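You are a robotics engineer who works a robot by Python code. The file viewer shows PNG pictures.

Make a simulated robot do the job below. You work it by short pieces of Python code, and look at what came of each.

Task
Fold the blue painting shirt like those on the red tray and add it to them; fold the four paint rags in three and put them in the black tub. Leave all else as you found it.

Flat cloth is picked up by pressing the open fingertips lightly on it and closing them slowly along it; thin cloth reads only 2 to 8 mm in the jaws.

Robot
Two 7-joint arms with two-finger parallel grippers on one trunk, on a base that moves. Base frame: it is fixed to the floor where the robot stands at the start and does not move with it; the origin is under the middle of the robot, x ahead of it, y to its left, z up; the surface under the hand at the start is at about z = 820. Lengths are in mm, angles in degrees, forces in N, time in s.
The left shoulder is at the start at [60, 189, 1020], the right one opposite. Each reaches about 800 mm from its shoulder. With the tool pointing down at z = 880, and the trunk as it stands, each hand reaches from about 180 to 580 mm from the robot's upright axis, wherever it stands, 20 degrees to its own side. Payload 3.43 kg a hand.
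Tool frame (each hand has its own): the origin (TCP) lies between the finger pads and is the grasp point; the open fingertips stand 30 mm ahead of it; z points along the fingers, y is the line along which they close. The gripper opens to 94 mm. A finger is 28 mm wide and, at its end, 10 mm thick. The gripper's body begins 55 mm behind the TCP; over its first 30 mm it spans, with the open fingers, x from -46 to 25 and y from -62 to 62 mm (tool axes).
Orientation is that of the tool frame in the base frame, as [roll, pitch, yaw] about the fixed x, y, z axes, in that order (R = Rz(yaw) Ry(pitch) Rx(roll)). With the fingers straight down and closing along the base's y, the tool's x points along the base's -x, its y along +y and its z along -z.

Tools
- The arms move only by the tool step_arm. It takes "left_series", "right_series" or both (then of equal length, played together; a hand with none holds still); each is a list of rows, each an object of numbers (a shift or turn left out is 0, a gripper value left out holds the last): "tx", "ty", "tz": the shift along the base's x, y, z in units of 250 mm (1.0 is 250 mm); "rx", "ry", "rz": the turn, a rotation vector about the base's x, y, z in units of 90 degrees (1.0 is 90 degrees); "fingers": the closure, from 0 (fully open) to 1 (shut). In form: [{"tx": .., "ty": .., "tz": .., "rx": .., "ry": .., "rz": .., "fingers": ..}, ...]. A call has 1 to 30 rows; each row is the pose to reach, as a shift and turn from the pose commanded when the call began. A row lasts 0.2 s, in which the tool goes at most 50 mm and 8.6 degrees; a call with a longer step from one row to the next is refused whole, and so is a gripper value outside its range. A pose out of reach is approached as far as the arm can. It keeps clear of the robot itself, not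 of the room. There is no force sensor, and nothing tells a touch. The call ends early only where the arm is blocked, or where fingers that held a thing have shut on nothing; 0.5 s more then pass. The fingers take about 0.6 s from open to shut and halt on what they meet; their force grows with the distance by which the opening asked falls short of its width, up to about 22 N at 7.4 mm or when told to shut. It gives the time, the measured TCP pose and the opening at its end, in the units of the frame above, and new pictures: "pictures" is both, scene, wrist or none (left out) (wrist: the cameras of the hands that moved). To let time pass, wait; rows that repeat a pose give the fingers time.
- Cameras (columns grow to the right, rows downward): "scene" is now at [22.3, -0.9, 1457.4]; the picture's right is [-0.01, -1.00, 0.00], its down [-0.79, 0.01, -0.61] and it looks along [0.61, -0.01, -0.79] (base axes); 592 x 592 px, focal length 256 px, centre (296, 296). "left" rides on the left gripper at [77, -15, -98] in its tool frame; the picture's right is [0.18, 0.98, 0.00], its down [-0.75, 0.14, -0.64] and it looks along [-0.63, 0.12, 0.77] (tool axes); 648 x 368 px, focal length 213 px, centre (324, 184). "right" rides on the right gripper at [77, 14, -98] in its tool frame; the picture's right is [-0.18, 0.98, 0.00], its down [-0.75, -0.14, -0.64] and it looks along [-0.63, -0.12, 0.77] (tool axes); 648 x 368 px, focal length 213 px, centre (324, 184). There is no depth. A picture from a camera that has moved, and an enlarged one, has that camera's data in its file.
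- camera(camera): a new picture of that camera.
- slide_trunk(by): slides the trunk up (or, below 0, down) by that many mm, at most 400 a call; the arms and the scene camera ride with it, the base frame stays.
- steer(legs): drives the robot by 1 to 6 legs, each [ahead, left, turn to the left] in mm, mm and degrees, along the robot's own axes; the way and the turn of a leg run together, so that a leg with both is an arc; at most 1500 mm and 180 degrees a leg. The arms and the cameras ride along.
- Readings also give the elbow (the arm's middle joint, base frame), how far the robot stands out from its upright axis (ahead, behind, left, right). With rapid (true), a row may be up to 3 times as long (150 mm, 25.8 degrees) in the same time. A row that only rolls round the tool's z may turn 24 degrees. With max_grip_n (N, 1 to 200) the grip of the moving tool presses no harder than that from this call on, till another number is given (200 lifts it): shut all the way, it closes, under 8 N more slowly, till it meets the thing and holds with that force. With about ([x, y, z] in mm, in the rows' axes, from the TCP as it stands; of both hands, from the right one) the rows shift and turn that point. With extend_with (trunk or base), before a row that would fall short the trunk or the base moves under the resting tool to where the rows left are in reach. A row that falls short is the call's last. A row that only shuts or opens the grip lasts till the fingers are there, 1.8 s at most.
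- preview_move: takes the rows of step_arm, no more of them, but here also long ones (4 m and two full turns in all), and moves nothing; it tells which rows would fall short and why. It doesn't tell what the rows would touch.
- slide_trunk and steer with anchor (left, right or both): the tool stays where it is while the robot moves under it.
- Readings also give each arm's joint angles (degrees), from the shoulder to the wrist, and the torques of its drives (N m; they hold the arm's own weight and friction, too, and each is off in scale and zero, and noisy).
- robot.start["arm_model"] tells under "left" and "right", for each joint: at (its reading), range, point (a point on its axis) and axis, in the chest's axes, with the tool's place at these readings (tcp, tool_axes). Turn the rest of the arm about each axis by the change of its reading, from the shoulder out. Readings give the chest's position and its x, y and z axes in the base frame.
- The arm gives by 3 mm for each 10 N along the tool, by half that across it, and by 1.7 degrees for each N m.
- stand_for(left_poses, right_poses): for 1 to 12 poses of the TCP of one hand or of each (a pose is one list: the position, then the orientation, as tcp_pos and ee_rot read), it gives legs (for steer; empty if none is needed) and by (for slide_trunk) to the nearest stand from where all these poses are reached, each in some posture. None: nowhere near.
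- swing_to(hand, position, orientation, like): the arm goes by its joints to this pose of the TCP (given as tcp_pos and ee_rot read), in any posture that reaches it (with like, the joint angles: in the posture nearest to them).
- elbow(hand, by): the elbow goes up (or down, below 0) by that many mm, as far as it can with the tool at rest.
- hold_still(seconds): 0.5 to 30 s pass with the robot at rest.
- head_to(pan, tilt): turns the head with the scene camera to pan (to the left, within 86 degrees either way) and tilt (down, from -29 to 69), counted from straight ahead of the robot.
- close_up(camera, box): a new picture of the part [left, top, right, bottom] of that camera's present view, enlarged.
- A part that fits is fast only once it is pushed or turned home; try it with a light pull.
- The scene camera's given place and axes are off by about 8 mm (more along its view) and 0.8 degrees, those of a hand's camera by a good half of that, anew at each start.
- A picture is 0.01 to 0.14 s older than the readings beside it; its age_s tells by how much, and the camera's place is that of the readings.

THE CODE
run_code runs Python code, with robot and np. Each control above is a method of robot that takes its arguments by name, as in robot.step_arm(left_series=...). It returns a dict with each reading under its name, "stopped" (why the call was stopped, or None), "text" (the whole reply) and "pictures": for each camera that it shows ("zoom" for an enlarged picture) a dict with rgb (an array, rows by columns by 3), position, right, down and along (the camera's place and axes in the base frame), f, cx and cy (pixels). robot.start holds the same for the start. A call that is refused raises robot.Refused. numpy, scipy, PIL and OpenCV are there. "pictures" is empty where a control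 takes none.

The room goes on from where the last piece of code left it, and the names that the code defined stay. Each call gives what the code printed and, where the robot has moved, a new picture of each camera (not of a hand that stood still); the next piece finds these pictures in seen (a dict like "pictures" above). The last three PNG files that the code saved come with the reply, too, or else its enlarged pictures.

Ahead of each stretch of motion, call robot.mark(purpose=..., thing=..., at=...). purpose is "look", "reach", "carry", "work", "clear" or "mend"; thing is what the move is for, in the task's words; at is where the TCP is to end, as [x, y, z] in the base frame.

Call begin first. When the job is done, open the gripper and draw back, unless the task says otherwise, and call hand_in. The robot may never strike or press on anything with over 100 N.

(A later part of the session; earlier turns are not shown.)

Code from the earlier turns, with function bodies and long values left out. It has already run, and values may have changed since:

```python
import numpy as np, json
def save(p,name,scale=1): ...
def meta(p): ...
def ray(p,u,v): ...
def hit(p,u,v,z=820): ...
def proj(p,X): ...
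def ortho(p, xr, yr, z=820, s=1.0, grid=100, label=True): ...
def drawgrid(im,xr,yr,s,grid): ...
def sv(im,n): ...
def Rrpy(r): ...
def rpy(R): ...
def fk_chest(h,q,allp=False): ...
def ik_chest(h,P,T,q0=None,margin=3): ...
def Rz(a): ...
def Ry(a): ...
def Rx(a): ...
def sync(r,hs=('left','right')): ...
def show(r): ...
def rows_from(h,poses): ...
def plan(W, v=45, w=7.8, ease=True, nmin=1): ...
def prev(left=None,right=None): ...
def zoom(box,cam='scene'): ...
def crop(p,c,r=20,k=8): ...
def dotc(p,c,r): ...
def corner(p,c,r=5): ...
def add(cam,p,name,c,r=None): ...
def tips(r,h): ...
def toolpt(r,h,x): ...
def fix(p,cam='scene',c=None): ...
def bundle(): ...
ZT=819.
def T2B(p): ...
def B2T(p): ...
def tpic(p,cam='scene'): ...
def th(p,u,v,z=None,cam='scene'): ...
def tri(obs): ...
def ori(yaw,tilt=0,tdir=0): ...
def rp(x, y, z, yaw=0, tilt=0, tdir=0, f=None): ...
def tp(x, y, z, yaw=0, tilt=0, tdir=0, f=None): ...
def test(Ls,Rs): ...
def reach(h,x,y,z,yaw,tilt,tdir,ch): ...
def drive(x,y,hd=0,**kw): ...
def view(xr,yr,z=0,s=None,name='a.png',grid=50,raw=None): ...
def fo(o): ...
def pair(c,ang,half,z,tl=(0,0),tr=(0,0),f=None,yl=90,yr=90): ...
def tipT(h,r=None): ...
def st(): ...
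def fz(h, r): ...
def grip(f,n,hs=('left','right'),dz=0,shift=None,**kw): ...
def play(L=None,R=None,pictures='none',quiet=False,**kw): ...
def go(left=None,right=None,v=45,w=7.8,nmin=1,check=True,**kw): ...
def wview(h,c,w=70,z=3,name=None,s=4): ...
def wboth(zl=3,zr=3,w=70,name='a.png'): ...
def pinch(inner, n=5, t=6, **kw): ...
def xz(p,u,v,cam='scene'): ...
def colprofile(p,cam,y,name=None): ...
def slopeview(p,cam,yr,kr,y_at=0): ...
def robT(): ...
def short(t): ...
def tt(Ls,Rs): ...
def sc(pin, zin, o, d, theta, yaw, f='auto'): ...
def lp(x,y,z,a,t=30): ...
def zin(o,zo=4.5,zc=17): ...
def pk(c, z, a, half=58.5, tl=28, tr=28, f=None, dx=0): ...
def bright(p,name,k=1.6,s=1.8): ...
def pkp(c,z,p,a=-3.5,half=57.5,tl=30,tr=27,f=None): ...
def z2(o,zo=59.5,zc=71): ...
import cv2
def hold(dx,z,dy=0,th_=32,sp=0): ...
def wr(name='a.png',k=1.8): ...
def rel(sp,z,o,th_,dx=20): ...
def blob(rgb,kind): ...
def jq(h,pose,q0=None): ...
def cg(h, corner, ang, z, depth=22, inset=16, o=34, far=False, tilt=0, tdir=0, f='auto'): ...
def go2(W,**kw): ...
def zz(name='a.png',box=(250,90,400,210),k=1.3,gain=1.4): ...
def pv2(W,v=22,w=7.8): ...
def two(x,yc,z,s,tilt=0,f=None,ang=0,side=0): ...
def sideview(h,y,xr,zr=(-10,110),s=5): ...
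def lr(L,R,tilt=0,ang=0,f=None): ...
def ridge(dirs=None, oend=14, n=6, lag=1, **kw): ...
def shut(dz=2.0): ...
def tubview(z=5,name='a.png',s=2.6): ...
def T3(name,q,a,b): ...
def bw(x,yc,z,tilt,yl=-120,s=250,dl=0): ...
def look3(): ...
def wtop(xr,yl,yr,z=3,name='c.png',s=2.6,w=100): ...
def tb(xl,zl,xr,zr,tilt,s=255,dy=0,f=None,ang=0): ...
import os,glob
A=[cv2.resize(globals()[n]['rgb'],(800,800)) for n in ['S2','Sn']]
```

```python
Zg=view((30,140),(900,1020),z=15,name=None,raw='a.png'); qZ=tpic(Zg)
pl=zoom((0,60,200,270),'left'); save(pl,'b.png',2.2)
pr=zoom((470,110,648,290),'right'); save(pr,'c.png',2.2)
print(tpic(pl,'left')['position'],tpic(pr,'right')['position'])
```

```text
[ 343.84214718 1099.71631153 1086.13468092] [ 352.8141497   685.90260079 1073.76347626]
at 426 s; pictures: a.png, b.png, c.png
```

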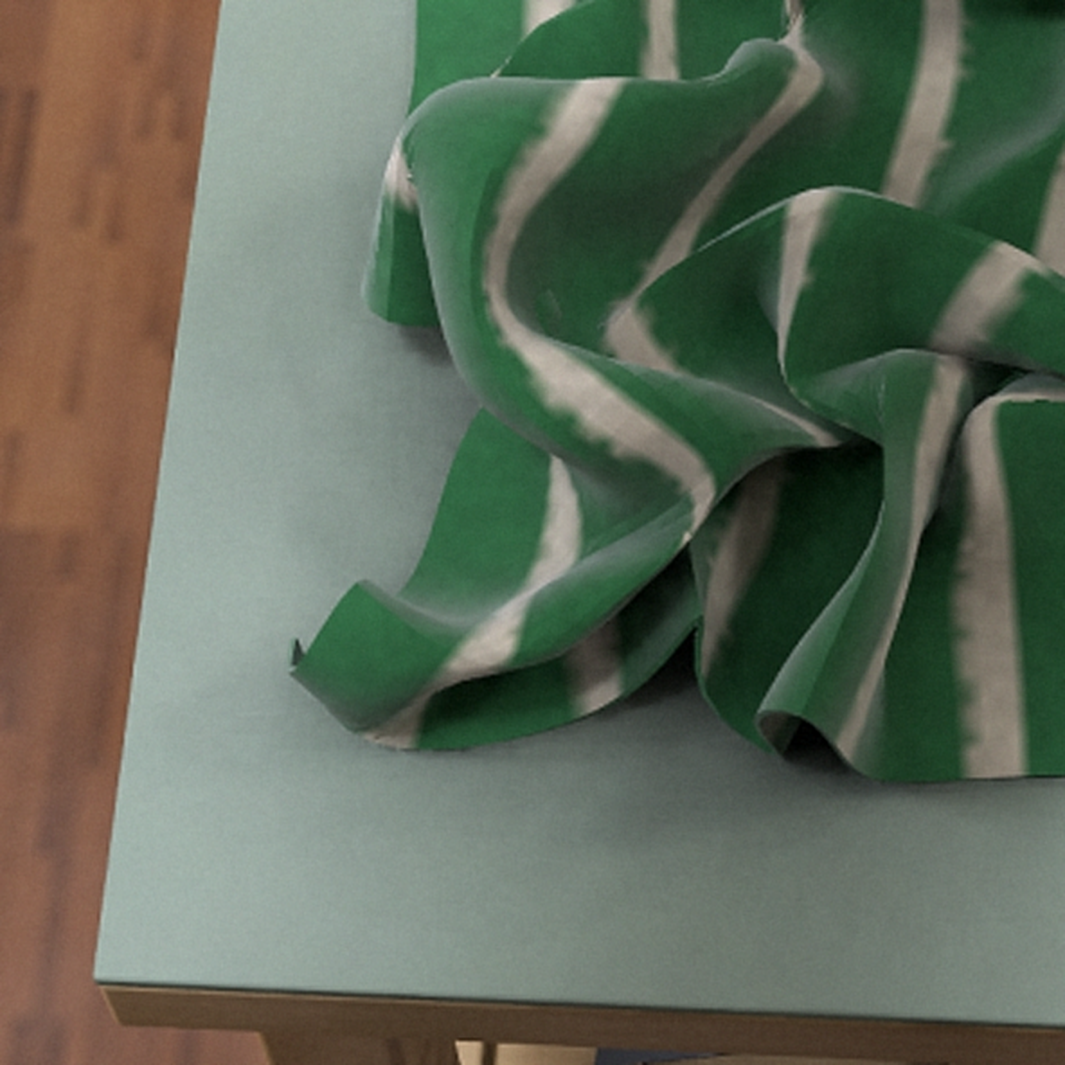

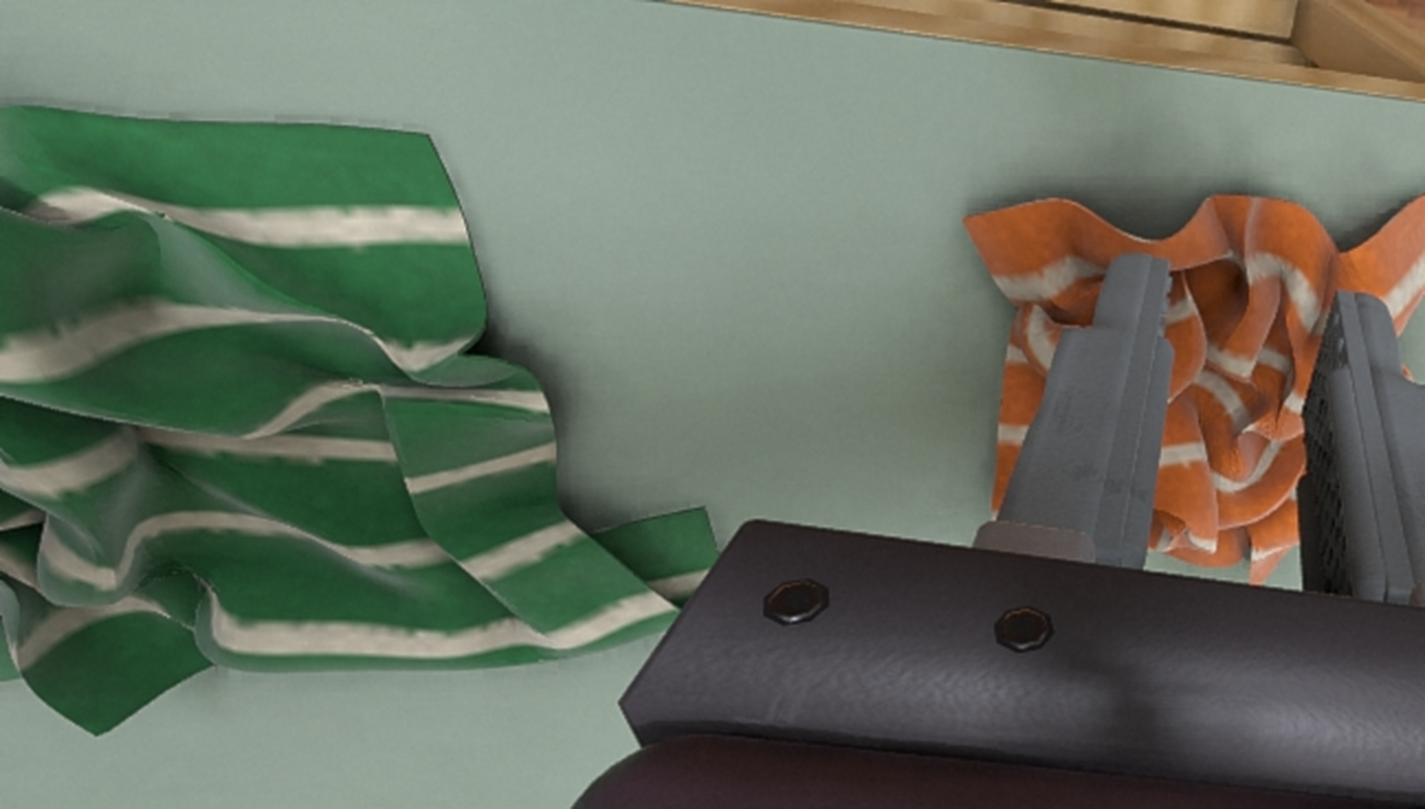

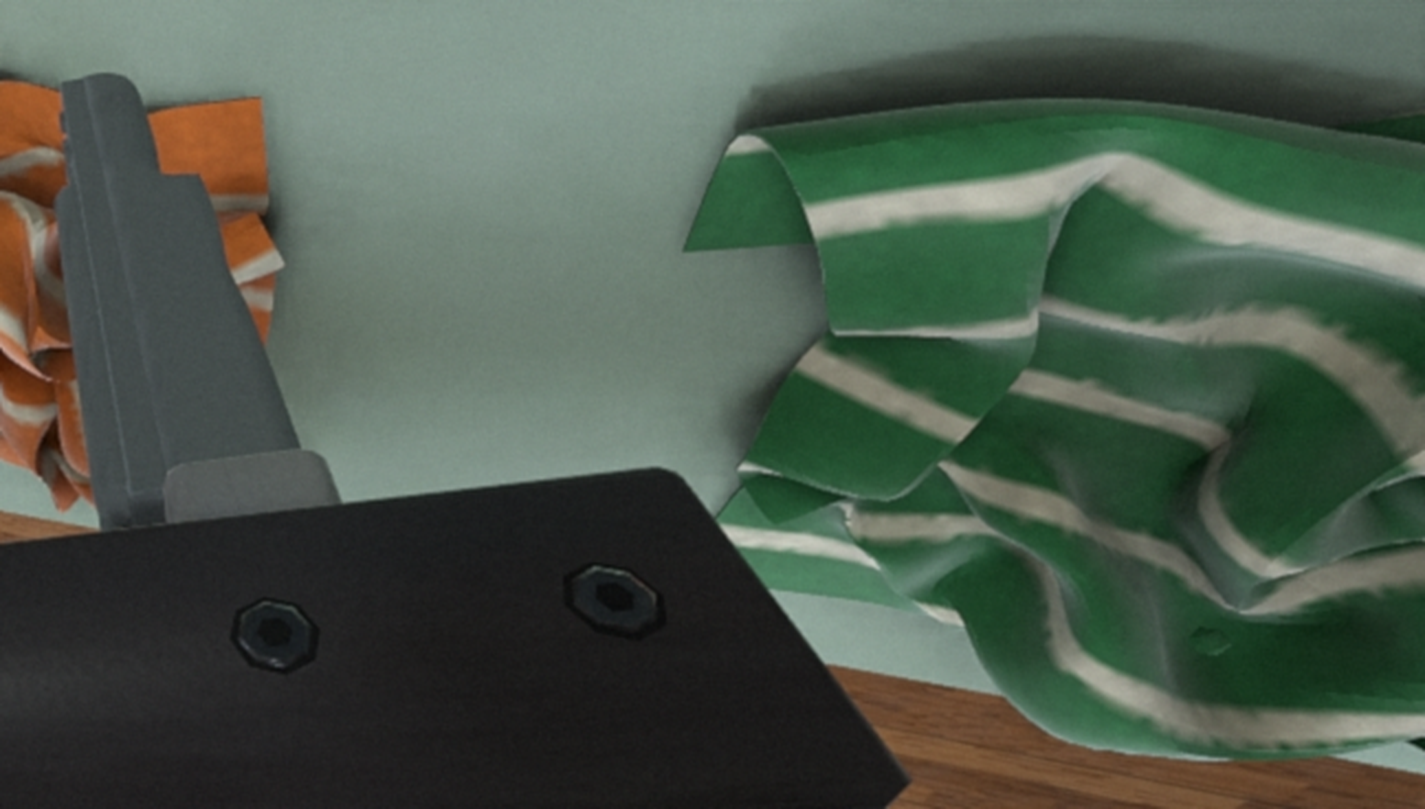

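```python
robot.mark(purpose='reach',thing='green paint rag, near corners',at=T2B([60,1000,ZT+80]).tolist())
W=[(tp(250,1005,130,-90,8,0,fo(40)),tp(250,790,130,90,8,0,fo(40))),(tp(45,1000,85,-90,0,0,fo(42)),tp(80,826,60,90,0,0,fo(42)))]
print(pv2(W,v=45))
go2(W)
wr('a.png')
pl=zoom((230,40,430,200),'left'); save(pl,'b.png',2.2); qL=tpic(pl,'left')
Zg=view((30,140),(900,1020),z=15,name=None,raw='c.png'); qZ=tpic(Zg)
```

```text
(10, 'every row is in reach')
t 429.0 stop None | base [249.3, 860.5, -8.2] chest z 1160.8
  left [551.7, 918.2, 934.6] [-179.9, -0.1, 80.3] open 41.9 q [-21.0, 11.4, 34.5, 125.4, -0.3, 8.8, -70.1]
  right [556.6, 741.7, 908.3] [-179.8, 0.2, -99.8] open 42.2 q [-24.2, 19.9, 34.4, 116.0, 0.4, 9.4, -64.7]
at 429 s; pictures: scene, right, left, a.png, b.png, c.png
```

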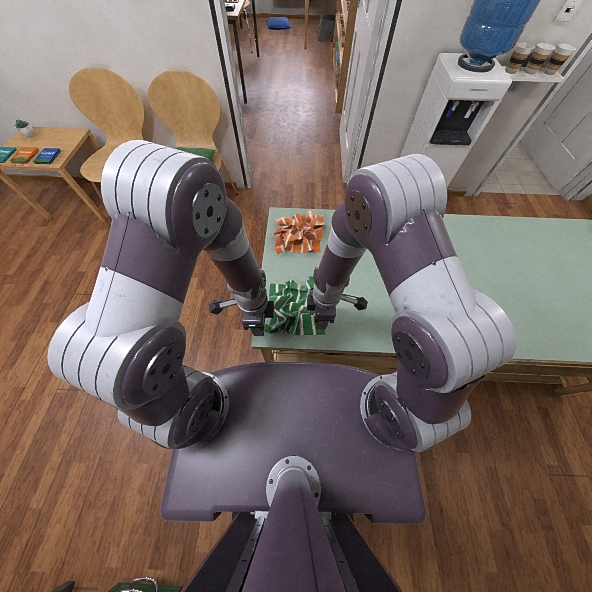

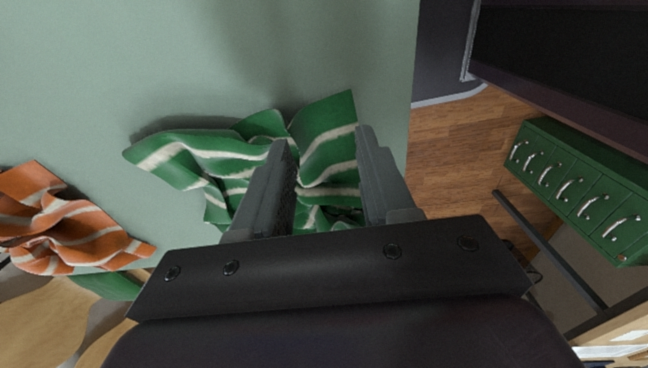

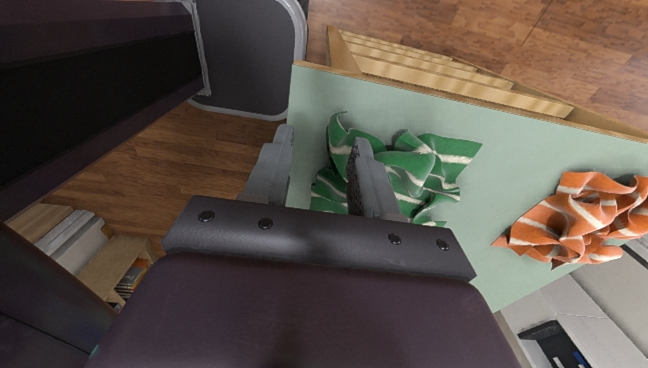

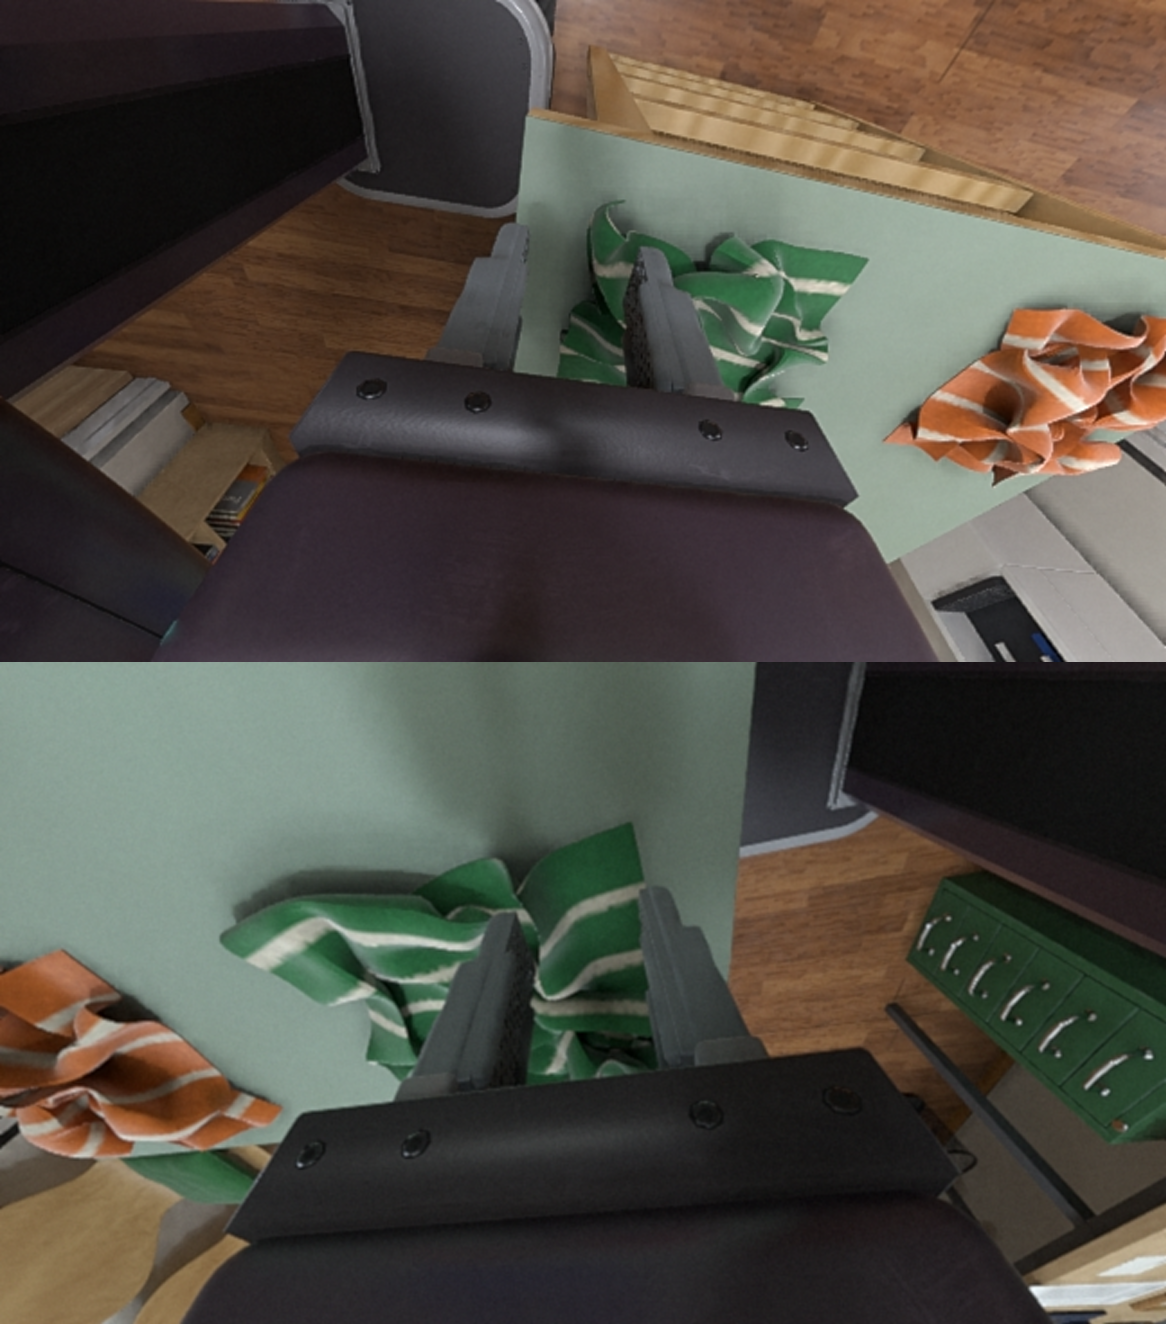

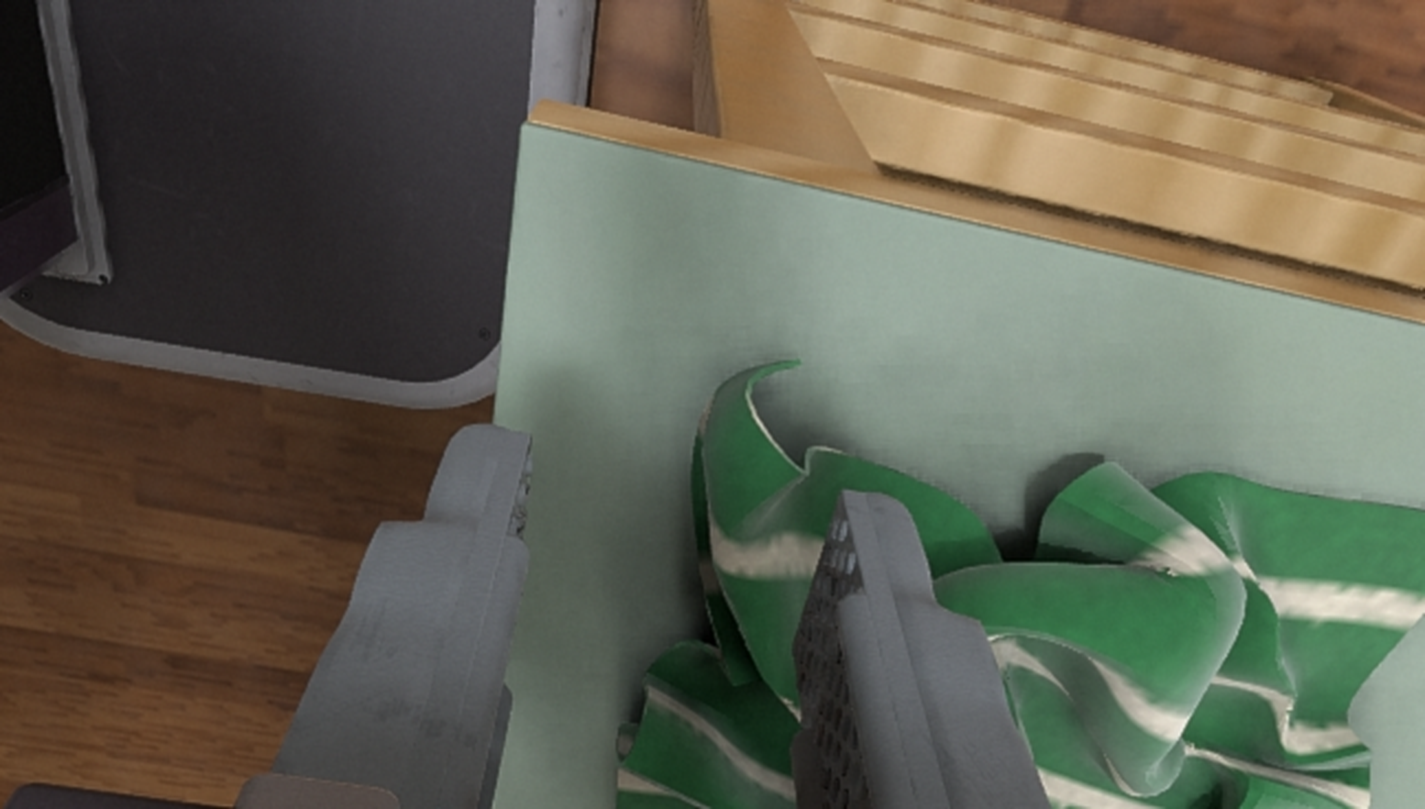

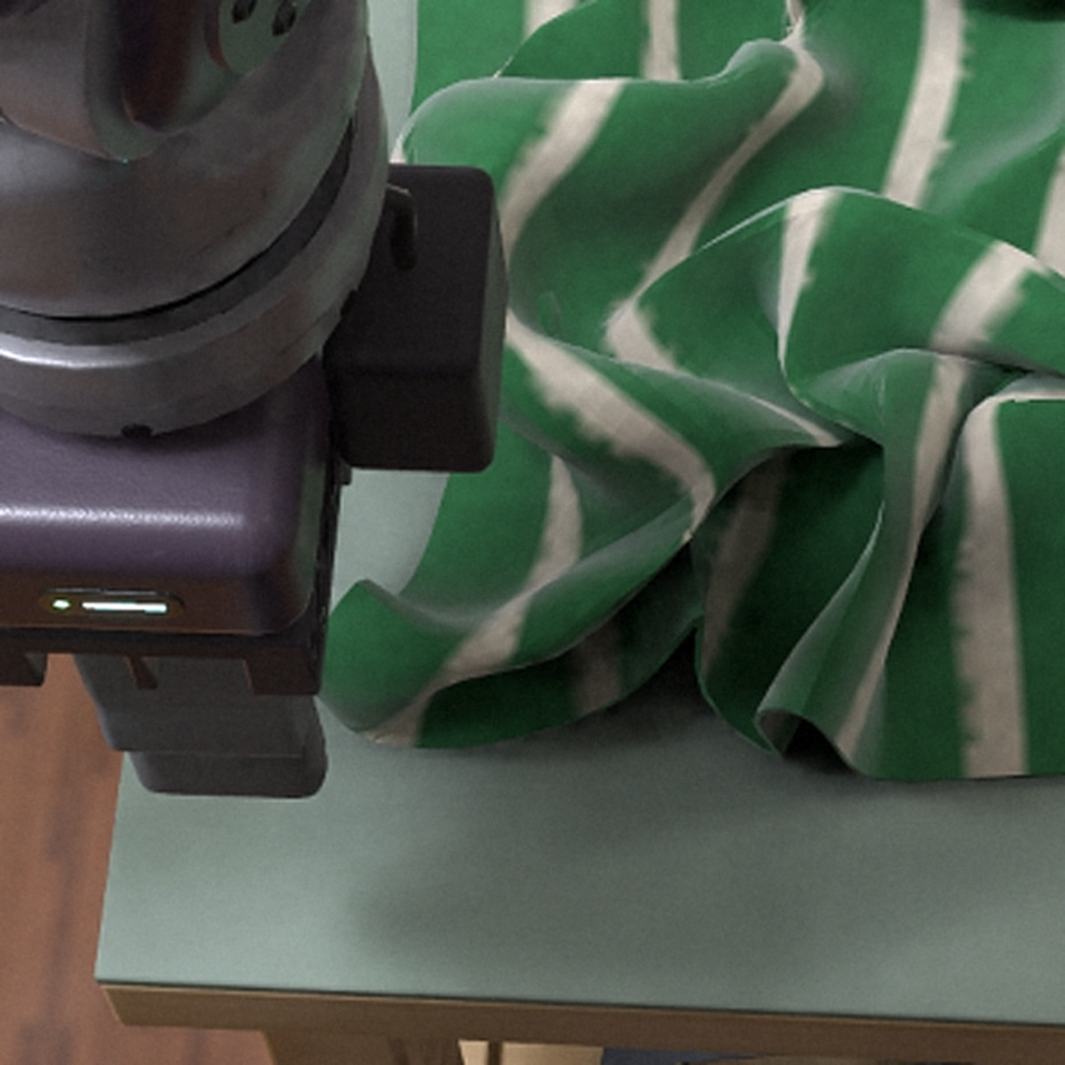

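```python
def T4(name,q,a,b,ka=2.2,kb=1.8):
    X,e=tri([(q,np.array(a)/ka),(qZ,np.array(b)/kb)]); print(name,(X-[0,0,ZT]).round(1),e)
T4('corner',qL,(800,362),(297,638))
T4('crest',qL,(812,448),(358,581))
T4('kink',qL,(748,385),(292,672))
T4('stripe1 crest',qL,(716,540),(450,665))
T4('stripe1 end',qL,(705,565),(385,745))
pl=zoom((310,95,400,175),'left'); save(pl,'b.png',2.2)
wtop((10,170),990,830,z=2,name='a.png',s=4,w=80)
```

```text
corner [  68.1 1003.3   13.2] [array([-3.5, -2.9]), array([ 2.7, -5.6])]
crest [ 72.9 992.2  27.1] [array([-2.3, -1.6]), array([ 1.4, -3.6])]
kink [  57.4 1001.6   24.8] [array([-4.1, -3.5]), array([ 3.3, -6.3])]
stripe1 crest [ 56.8 973.7  34. ] [array([-4.8, -3.5]), array([ 3.2, -7.8])]
stripe1 end [ 45.9 979.5  47.2] [array([-23.2, -15.7]), array([ 13.3, -35.4])]
at 429 s; pictures: b.png, a.png
```

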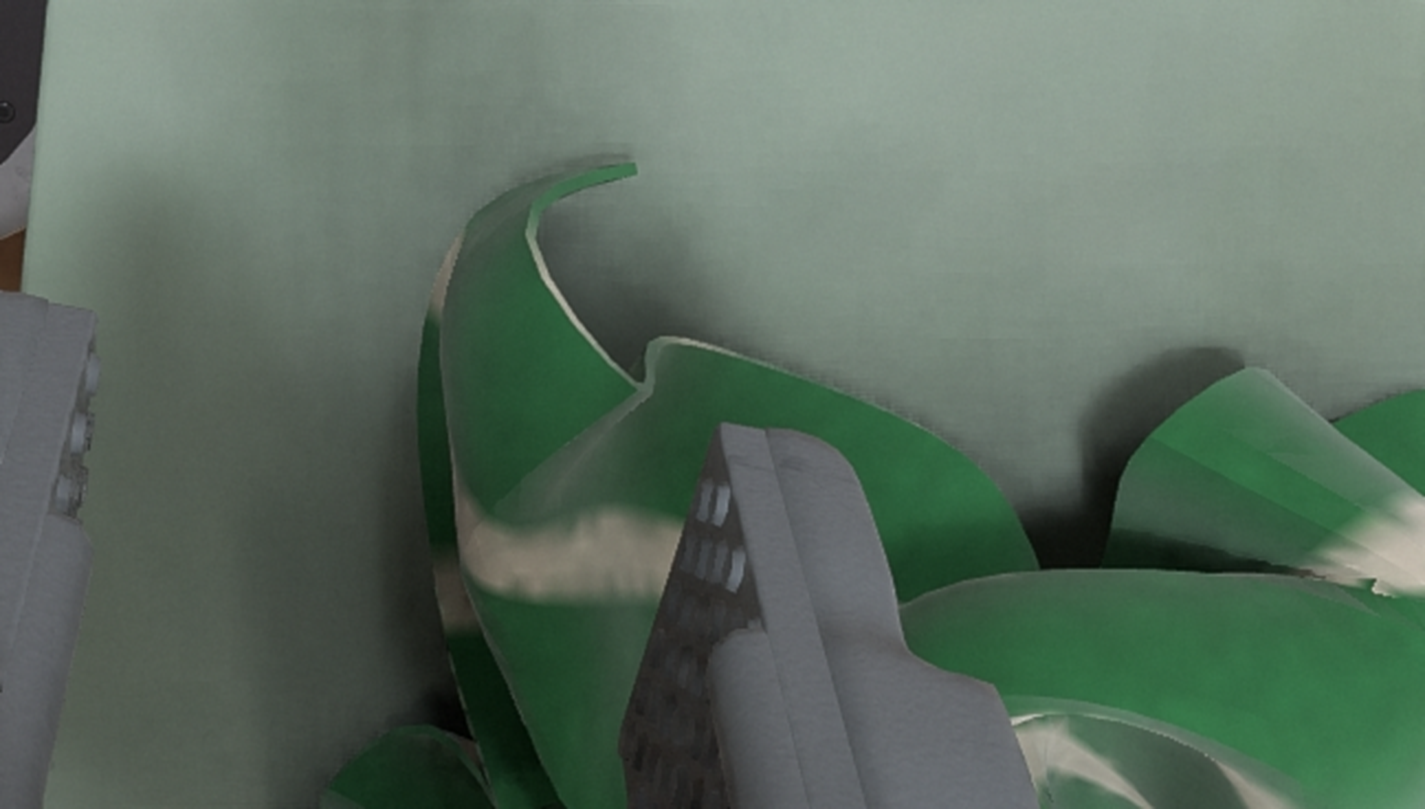

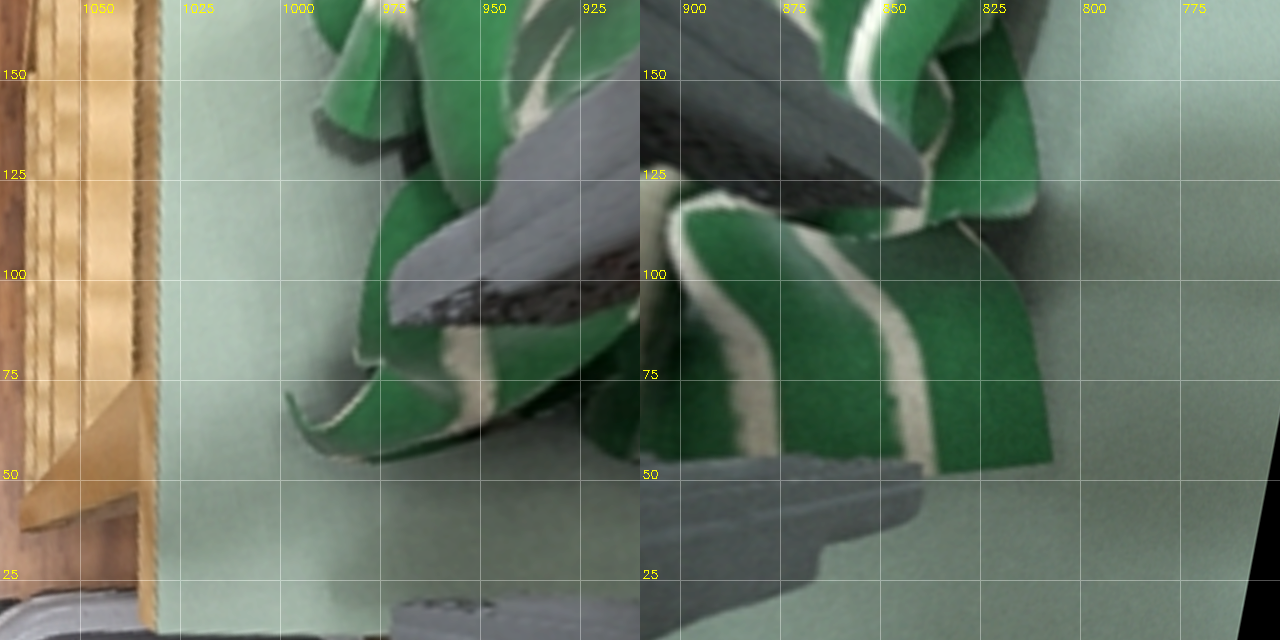

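```python
robot.mark(purpose='reach',thing='green paint rag, near corners',at=T2B([66,985,ZT+38]).tolist())
Lp=lambda z,f=fo(44): tp(66,985,z,-90,0,0,f)
Rp=lambda z: cg('right',(54,808),0,z,47,16,40)
go2([(Lp(45),Rp(30)),(Lp(14),Rp(8))],v=30,quiet=True); st()
go2([(Lp(9),Rp(1.2))],v=5,quiet=True); st()
zz('a.png',box=(250,80,400,200),k=1.25,gain=1.3)
```

```text
left tip [ 65.3 983.4  14. ] cmd [ 66. 985.  14.] open 41.9 tq [0.34, -10.97, -6.4, -0.62, 0.03, -0.1, -0.09]
right tip [ 81.1 822.6   7.9] cmd [ 81. 824.   8.] open 38.9 tq [0.22, -10.91, -6.16, -0.87, 0.04, 0.04, -0.09]
left tip [ 65.7 983.4   9.2] cmd [ 66. 985.   9.] open 41.9 tq [0.46, -10.4, -6.45, -1.01, 0.05, -0.04, -0.09]
right tip [ 81.6 822.8   4.8] cmd [ 81.  824.    1.2] open 38.9 tq [-0.06, -8.31, -4.73, -0.93, 0.0, -0.13, -0.04]
at 432 s; pictures: scene, right, left, a.png
```

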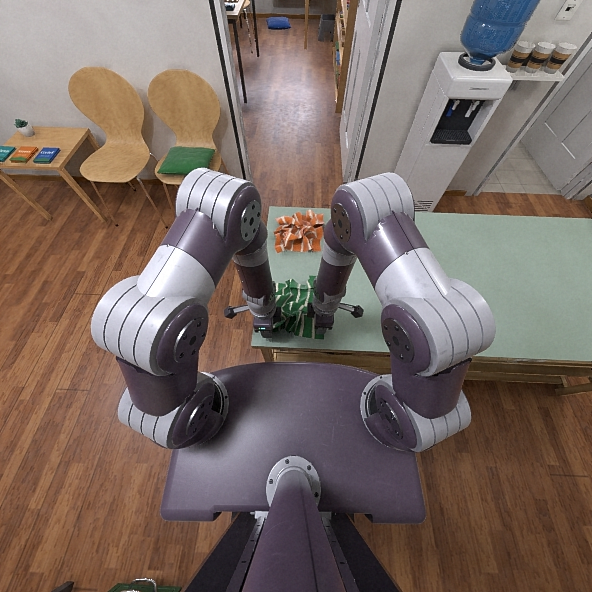

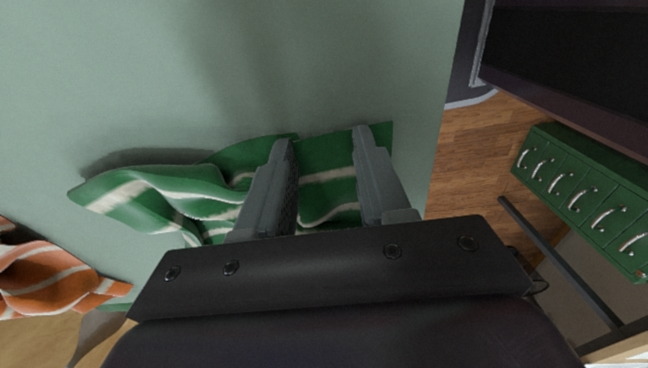

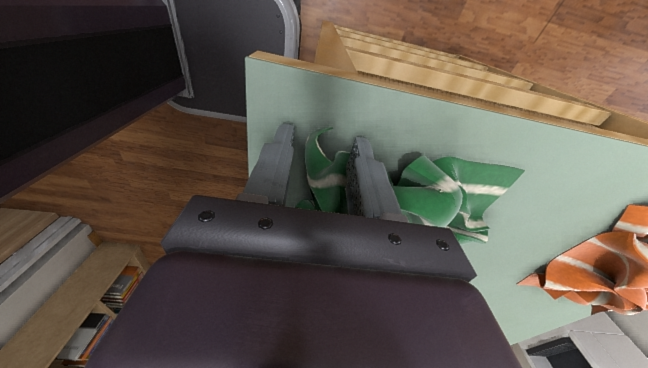

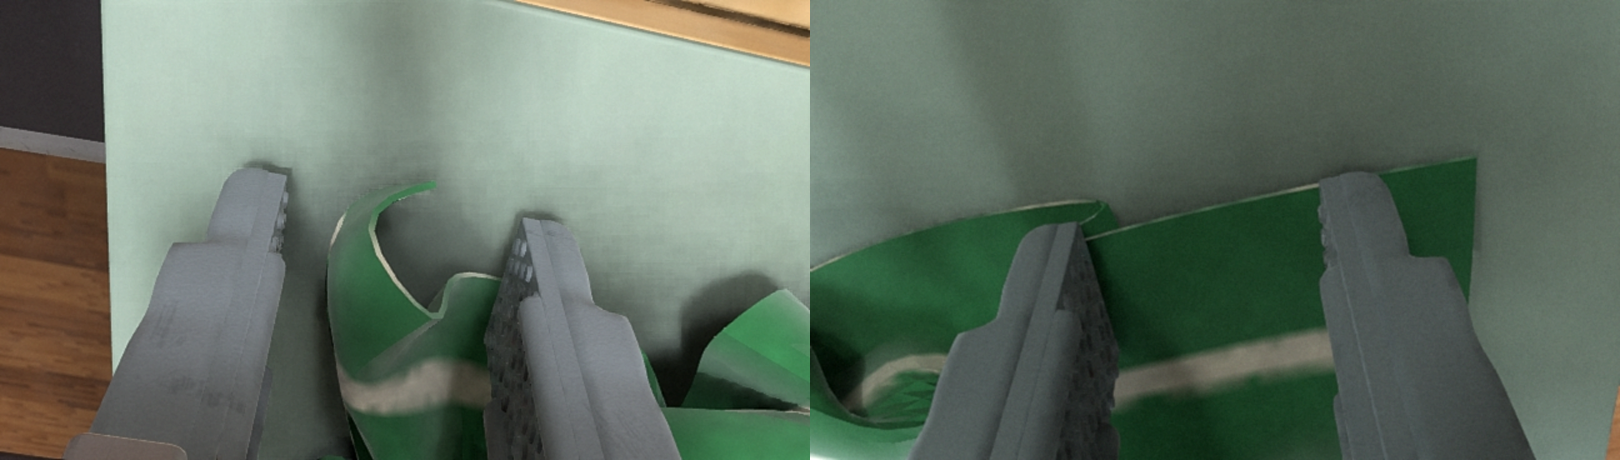

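```python
sv(wview('right',(75,815),55,z=2,s=7),'a.png')
```

```text
at 432 s; pictures: a.png
```

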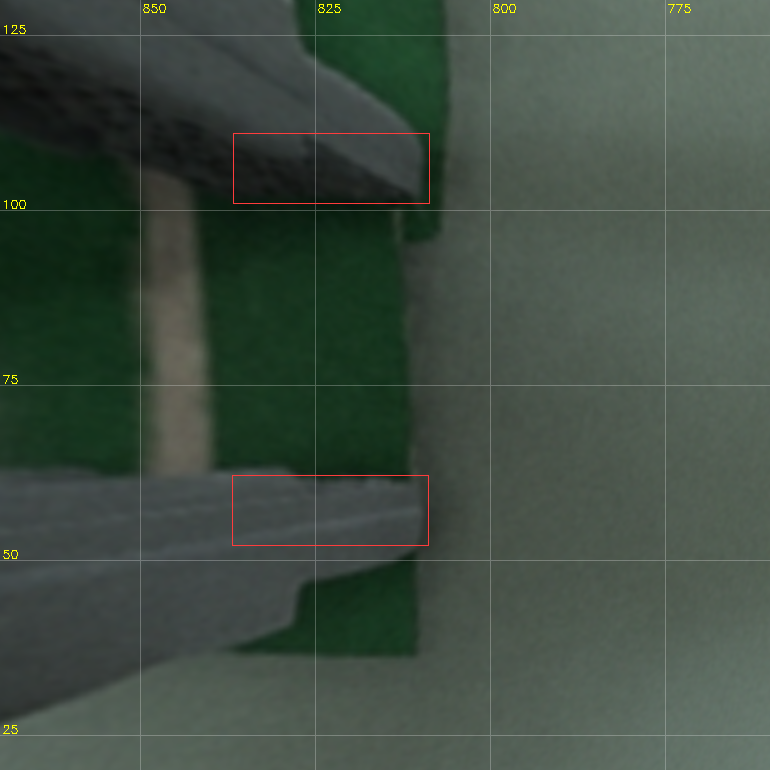

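```python
robot.mark(purpose='mend',thing='green paint rag, right corner',at=T2B([65,826,ZT+33]).tolist())
go(right=[tp(80,824,10,90,0,0),tp(66,826,9,90,0,0)],v=10,quiet=True); st()
sv(wview('right',(75,815),55,z=2,s=7),'a.png')
```

```text
left tip [ 66.2 983.3   9.4] cmd [ 66. 985.   9.] open 41.9 tq [0.36, -10.35, -6.41, -0.59, 0.0, -0.13, -0.08]
right tip [ 66.2 824.5   9. ] cmd [ 66. 826.   9.] open 38.9 tq [0.1, -9.89, -6.0, -1.27, 0.12, 0.08, -0.07]
at 433 s; pictures: scene, right, a.png
```

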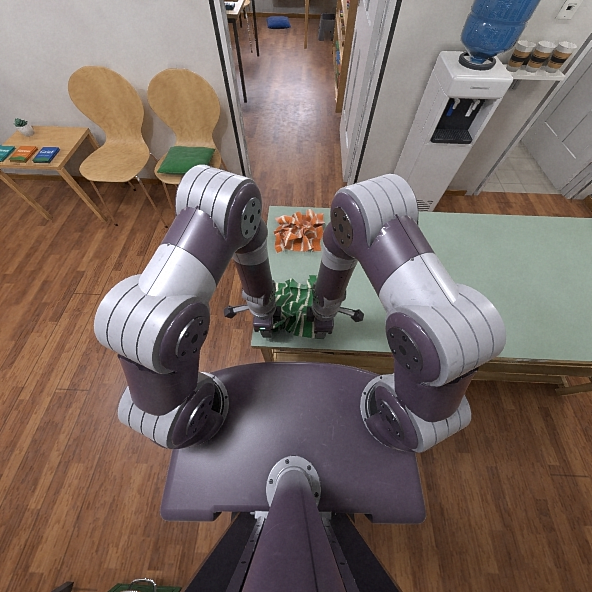

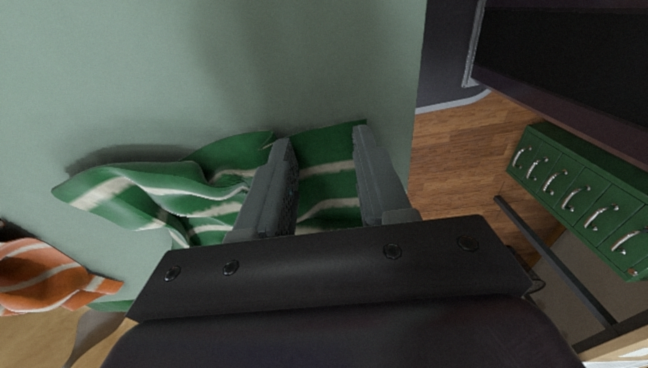

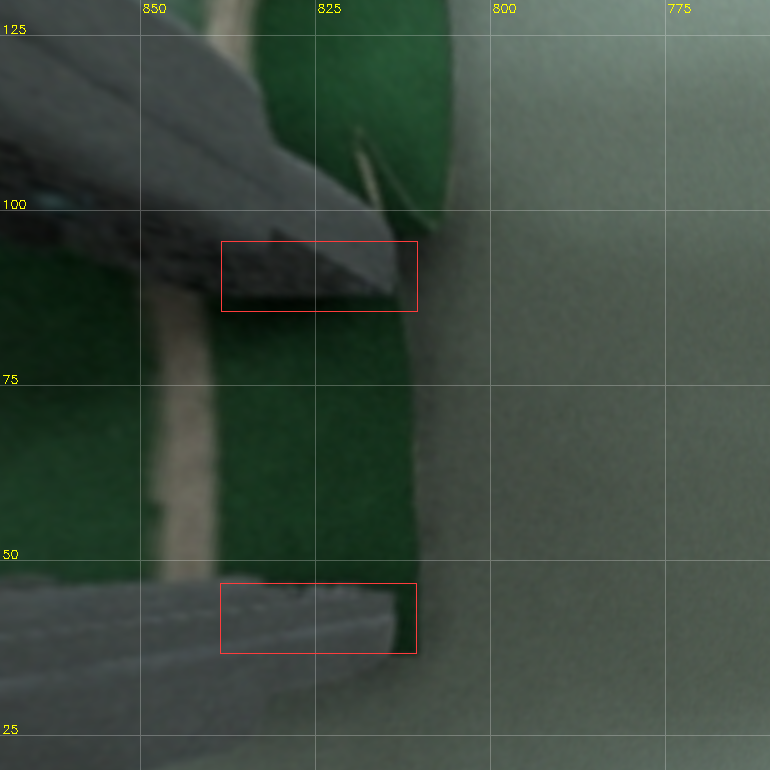

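```python
robot.mark(purpose='reach',thing='green paint rag, near corners',at=T2B([66,826,ZT+32]).tolist())
go(right=[tp(66,826.5,0.8,90,0,0)],v=5,quiet=True); st()
ridge(None,oend=13,n=5,quiet=True); st()
zz('a.png',box=(250,80,400,200),k=1.25,gain=1.3)
```

```text
left tip [ 65.6 983.2   9.4] cmd [ 66. 985.   9.] open 41.9 tq [0.75, -10.24, -6.39, -0.91, 0.08, 0.01, -0.11]
right tip [ 66.6 825.5   4. ] cmd [6.600e+01 8.265e+02 8.000e-01] open 38.9 tq [-0.46, -6.88, -4.3, -1.14, 0.0, -0.15, -0.13]
left tip [ 65.7 983.7   9. ] cmd [ 66. 985.   9.] open 13.2 tq [0.49, -10.81, -6.14, -0.59, 0.03, -0.08, -0.08]
right tip [ 66.2 825.9   3.5] cmd [6.600e+01 8.265e+02 8.000e-01] open 14.2 tq [0.56, -7.4, -4.33, -0.85, 0.05, -0.05, -0.02]
at 436 s; pictures: scene, right, left, a.png
```

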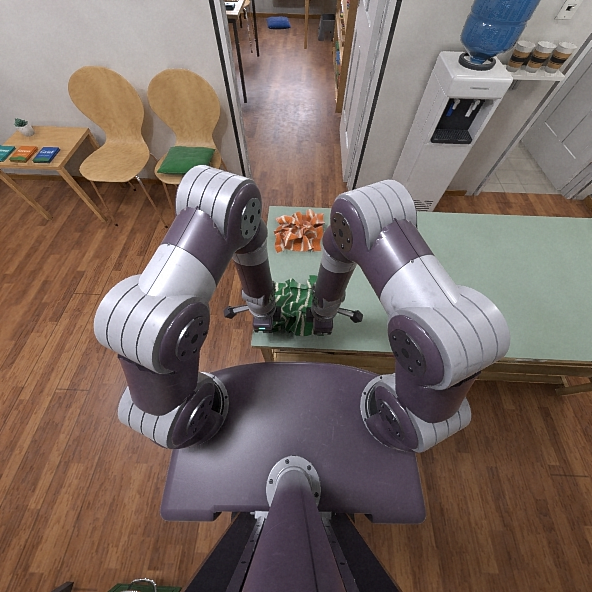

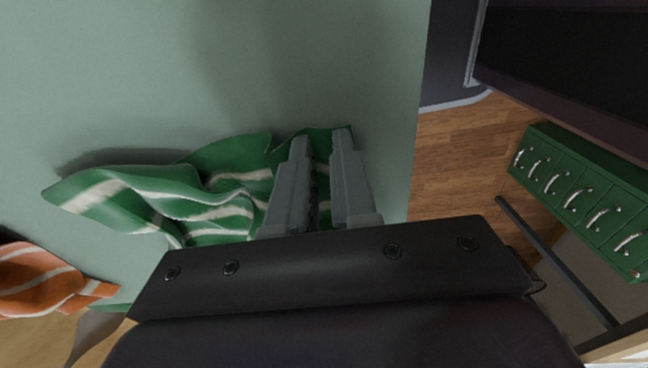

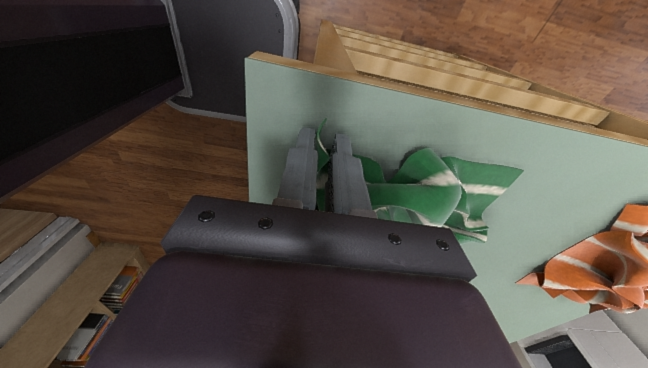

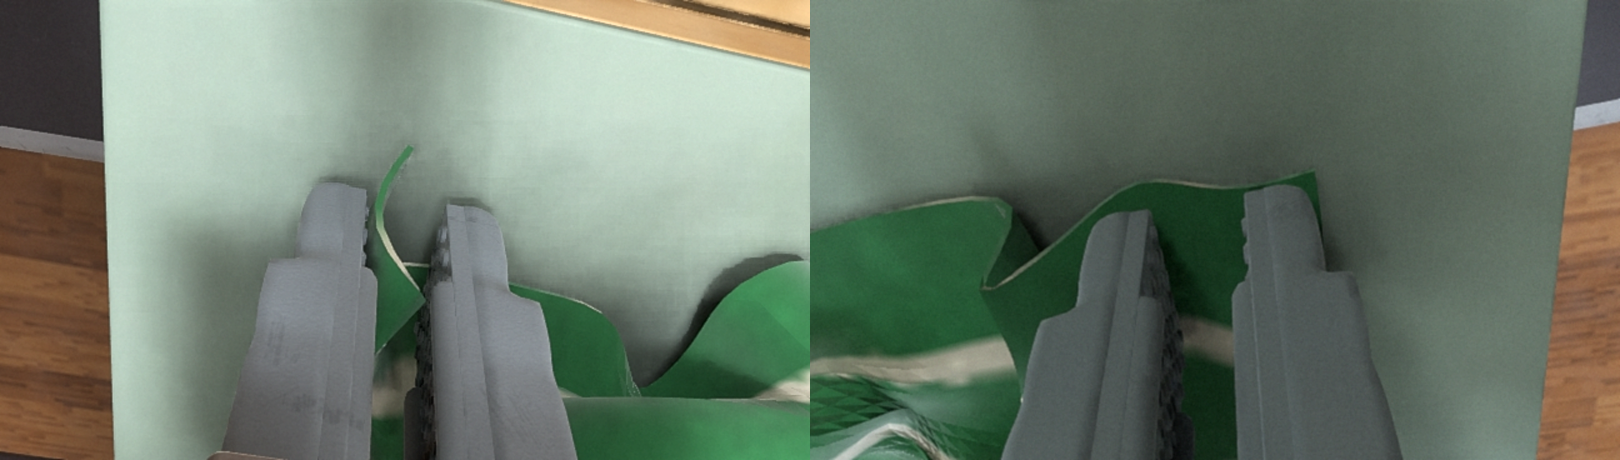

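```python
robot.mark(purpose='mend',thing='green paint rag, right corner',at=T2B([59,825,ZT+32]).tolist())
go(right=[tp(47,825,1.0,90,0,0),tp(48,825,7,90,0.8,180),tp(59,825,7,90,0.8,180,fo(41))],v=10,quiet=True); st()
sv(wview('right',(65,815),55,z=2,s=7),'a.png')
```

```text
left tip [ 65.9 983.5   9.1] cmd [ 66. 985.   9.] open 13.2 tq [0.3, -10.15, -6.02, -0.92, 0.01, -0.13, -0.05]
right tip [ 59.5 823.5   6.7] cmd [ 59. 825.   7.] open 41.2 tq [0.07, -9.1, -6.56, -0.98, 0.03, 0.0, -0.02]
at 438 s; pictures: scene, right, a.png
```

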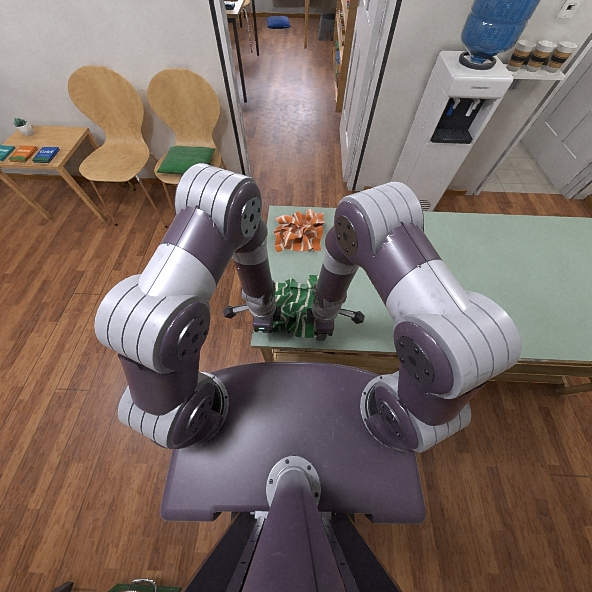

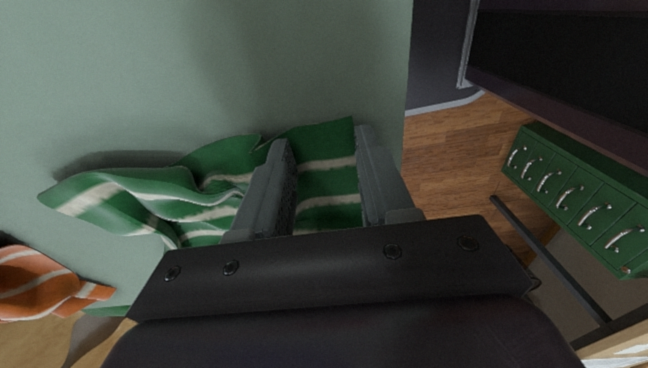

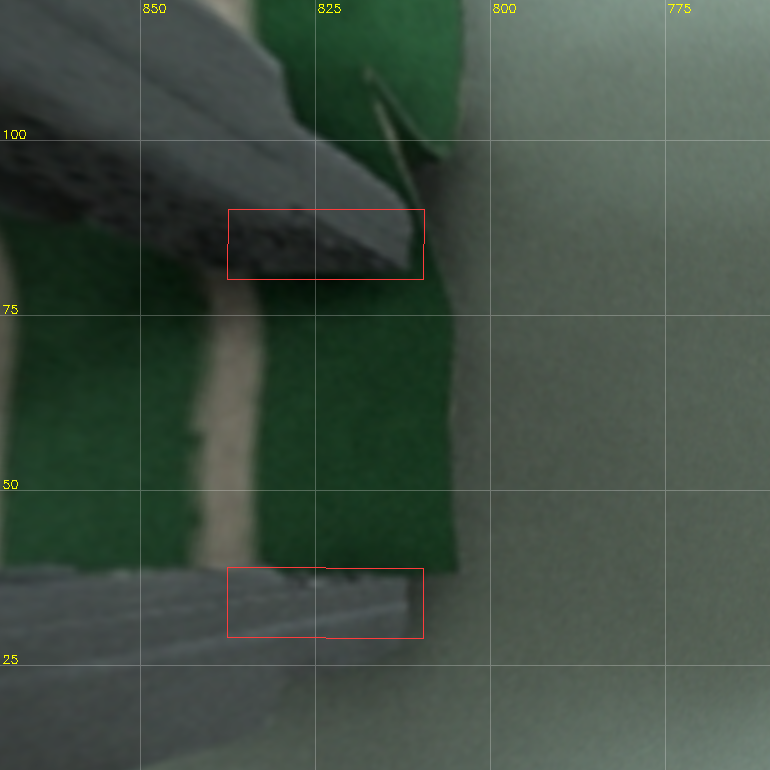

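```python
go(right=[tp(66,821.5,7,90,0.8,180),tp(66,821.5,0.3,90,0.8,180)],v=6,quiet=True); st()
grip(fo(27),3,hs=('right',),quiet=True); st()
zz('a.png',box=(250,80,400,200),k=1.25,gain=1.3)
```

```text
left tip [ 65.3 983.5   9.2] cmd [ 66. 985.   9.] open 13.2 tq [0.58, -10.18, -6.04, -1.0, 0.08, -0.02, -0.11]
right tip [ 66.  820.4   4. ] cmd [6.600e+01 8.215e+02 3.000e-01] open 40.9 tq [-0.09, -6.56, -4.41, -1.21, 0.05, -0.18, -0.05]
left tip [ 65.8 983.5   8.9] cmd [ 66. 985.   9.] open 13.2 tq [0.41, -10.66, -6.26, -0.71, 0.03, -0.06, -0.07]
right tip [ 67.3 821.1   3.8] cmd [6.600e+01 8.215e+02 3.000e-01] open 26.7 tq [-0.13, -6.29, -3.33, -0.32, 0.17, 0.41, -0.05]
at 440 s; pictures: scene, right, a.png
```

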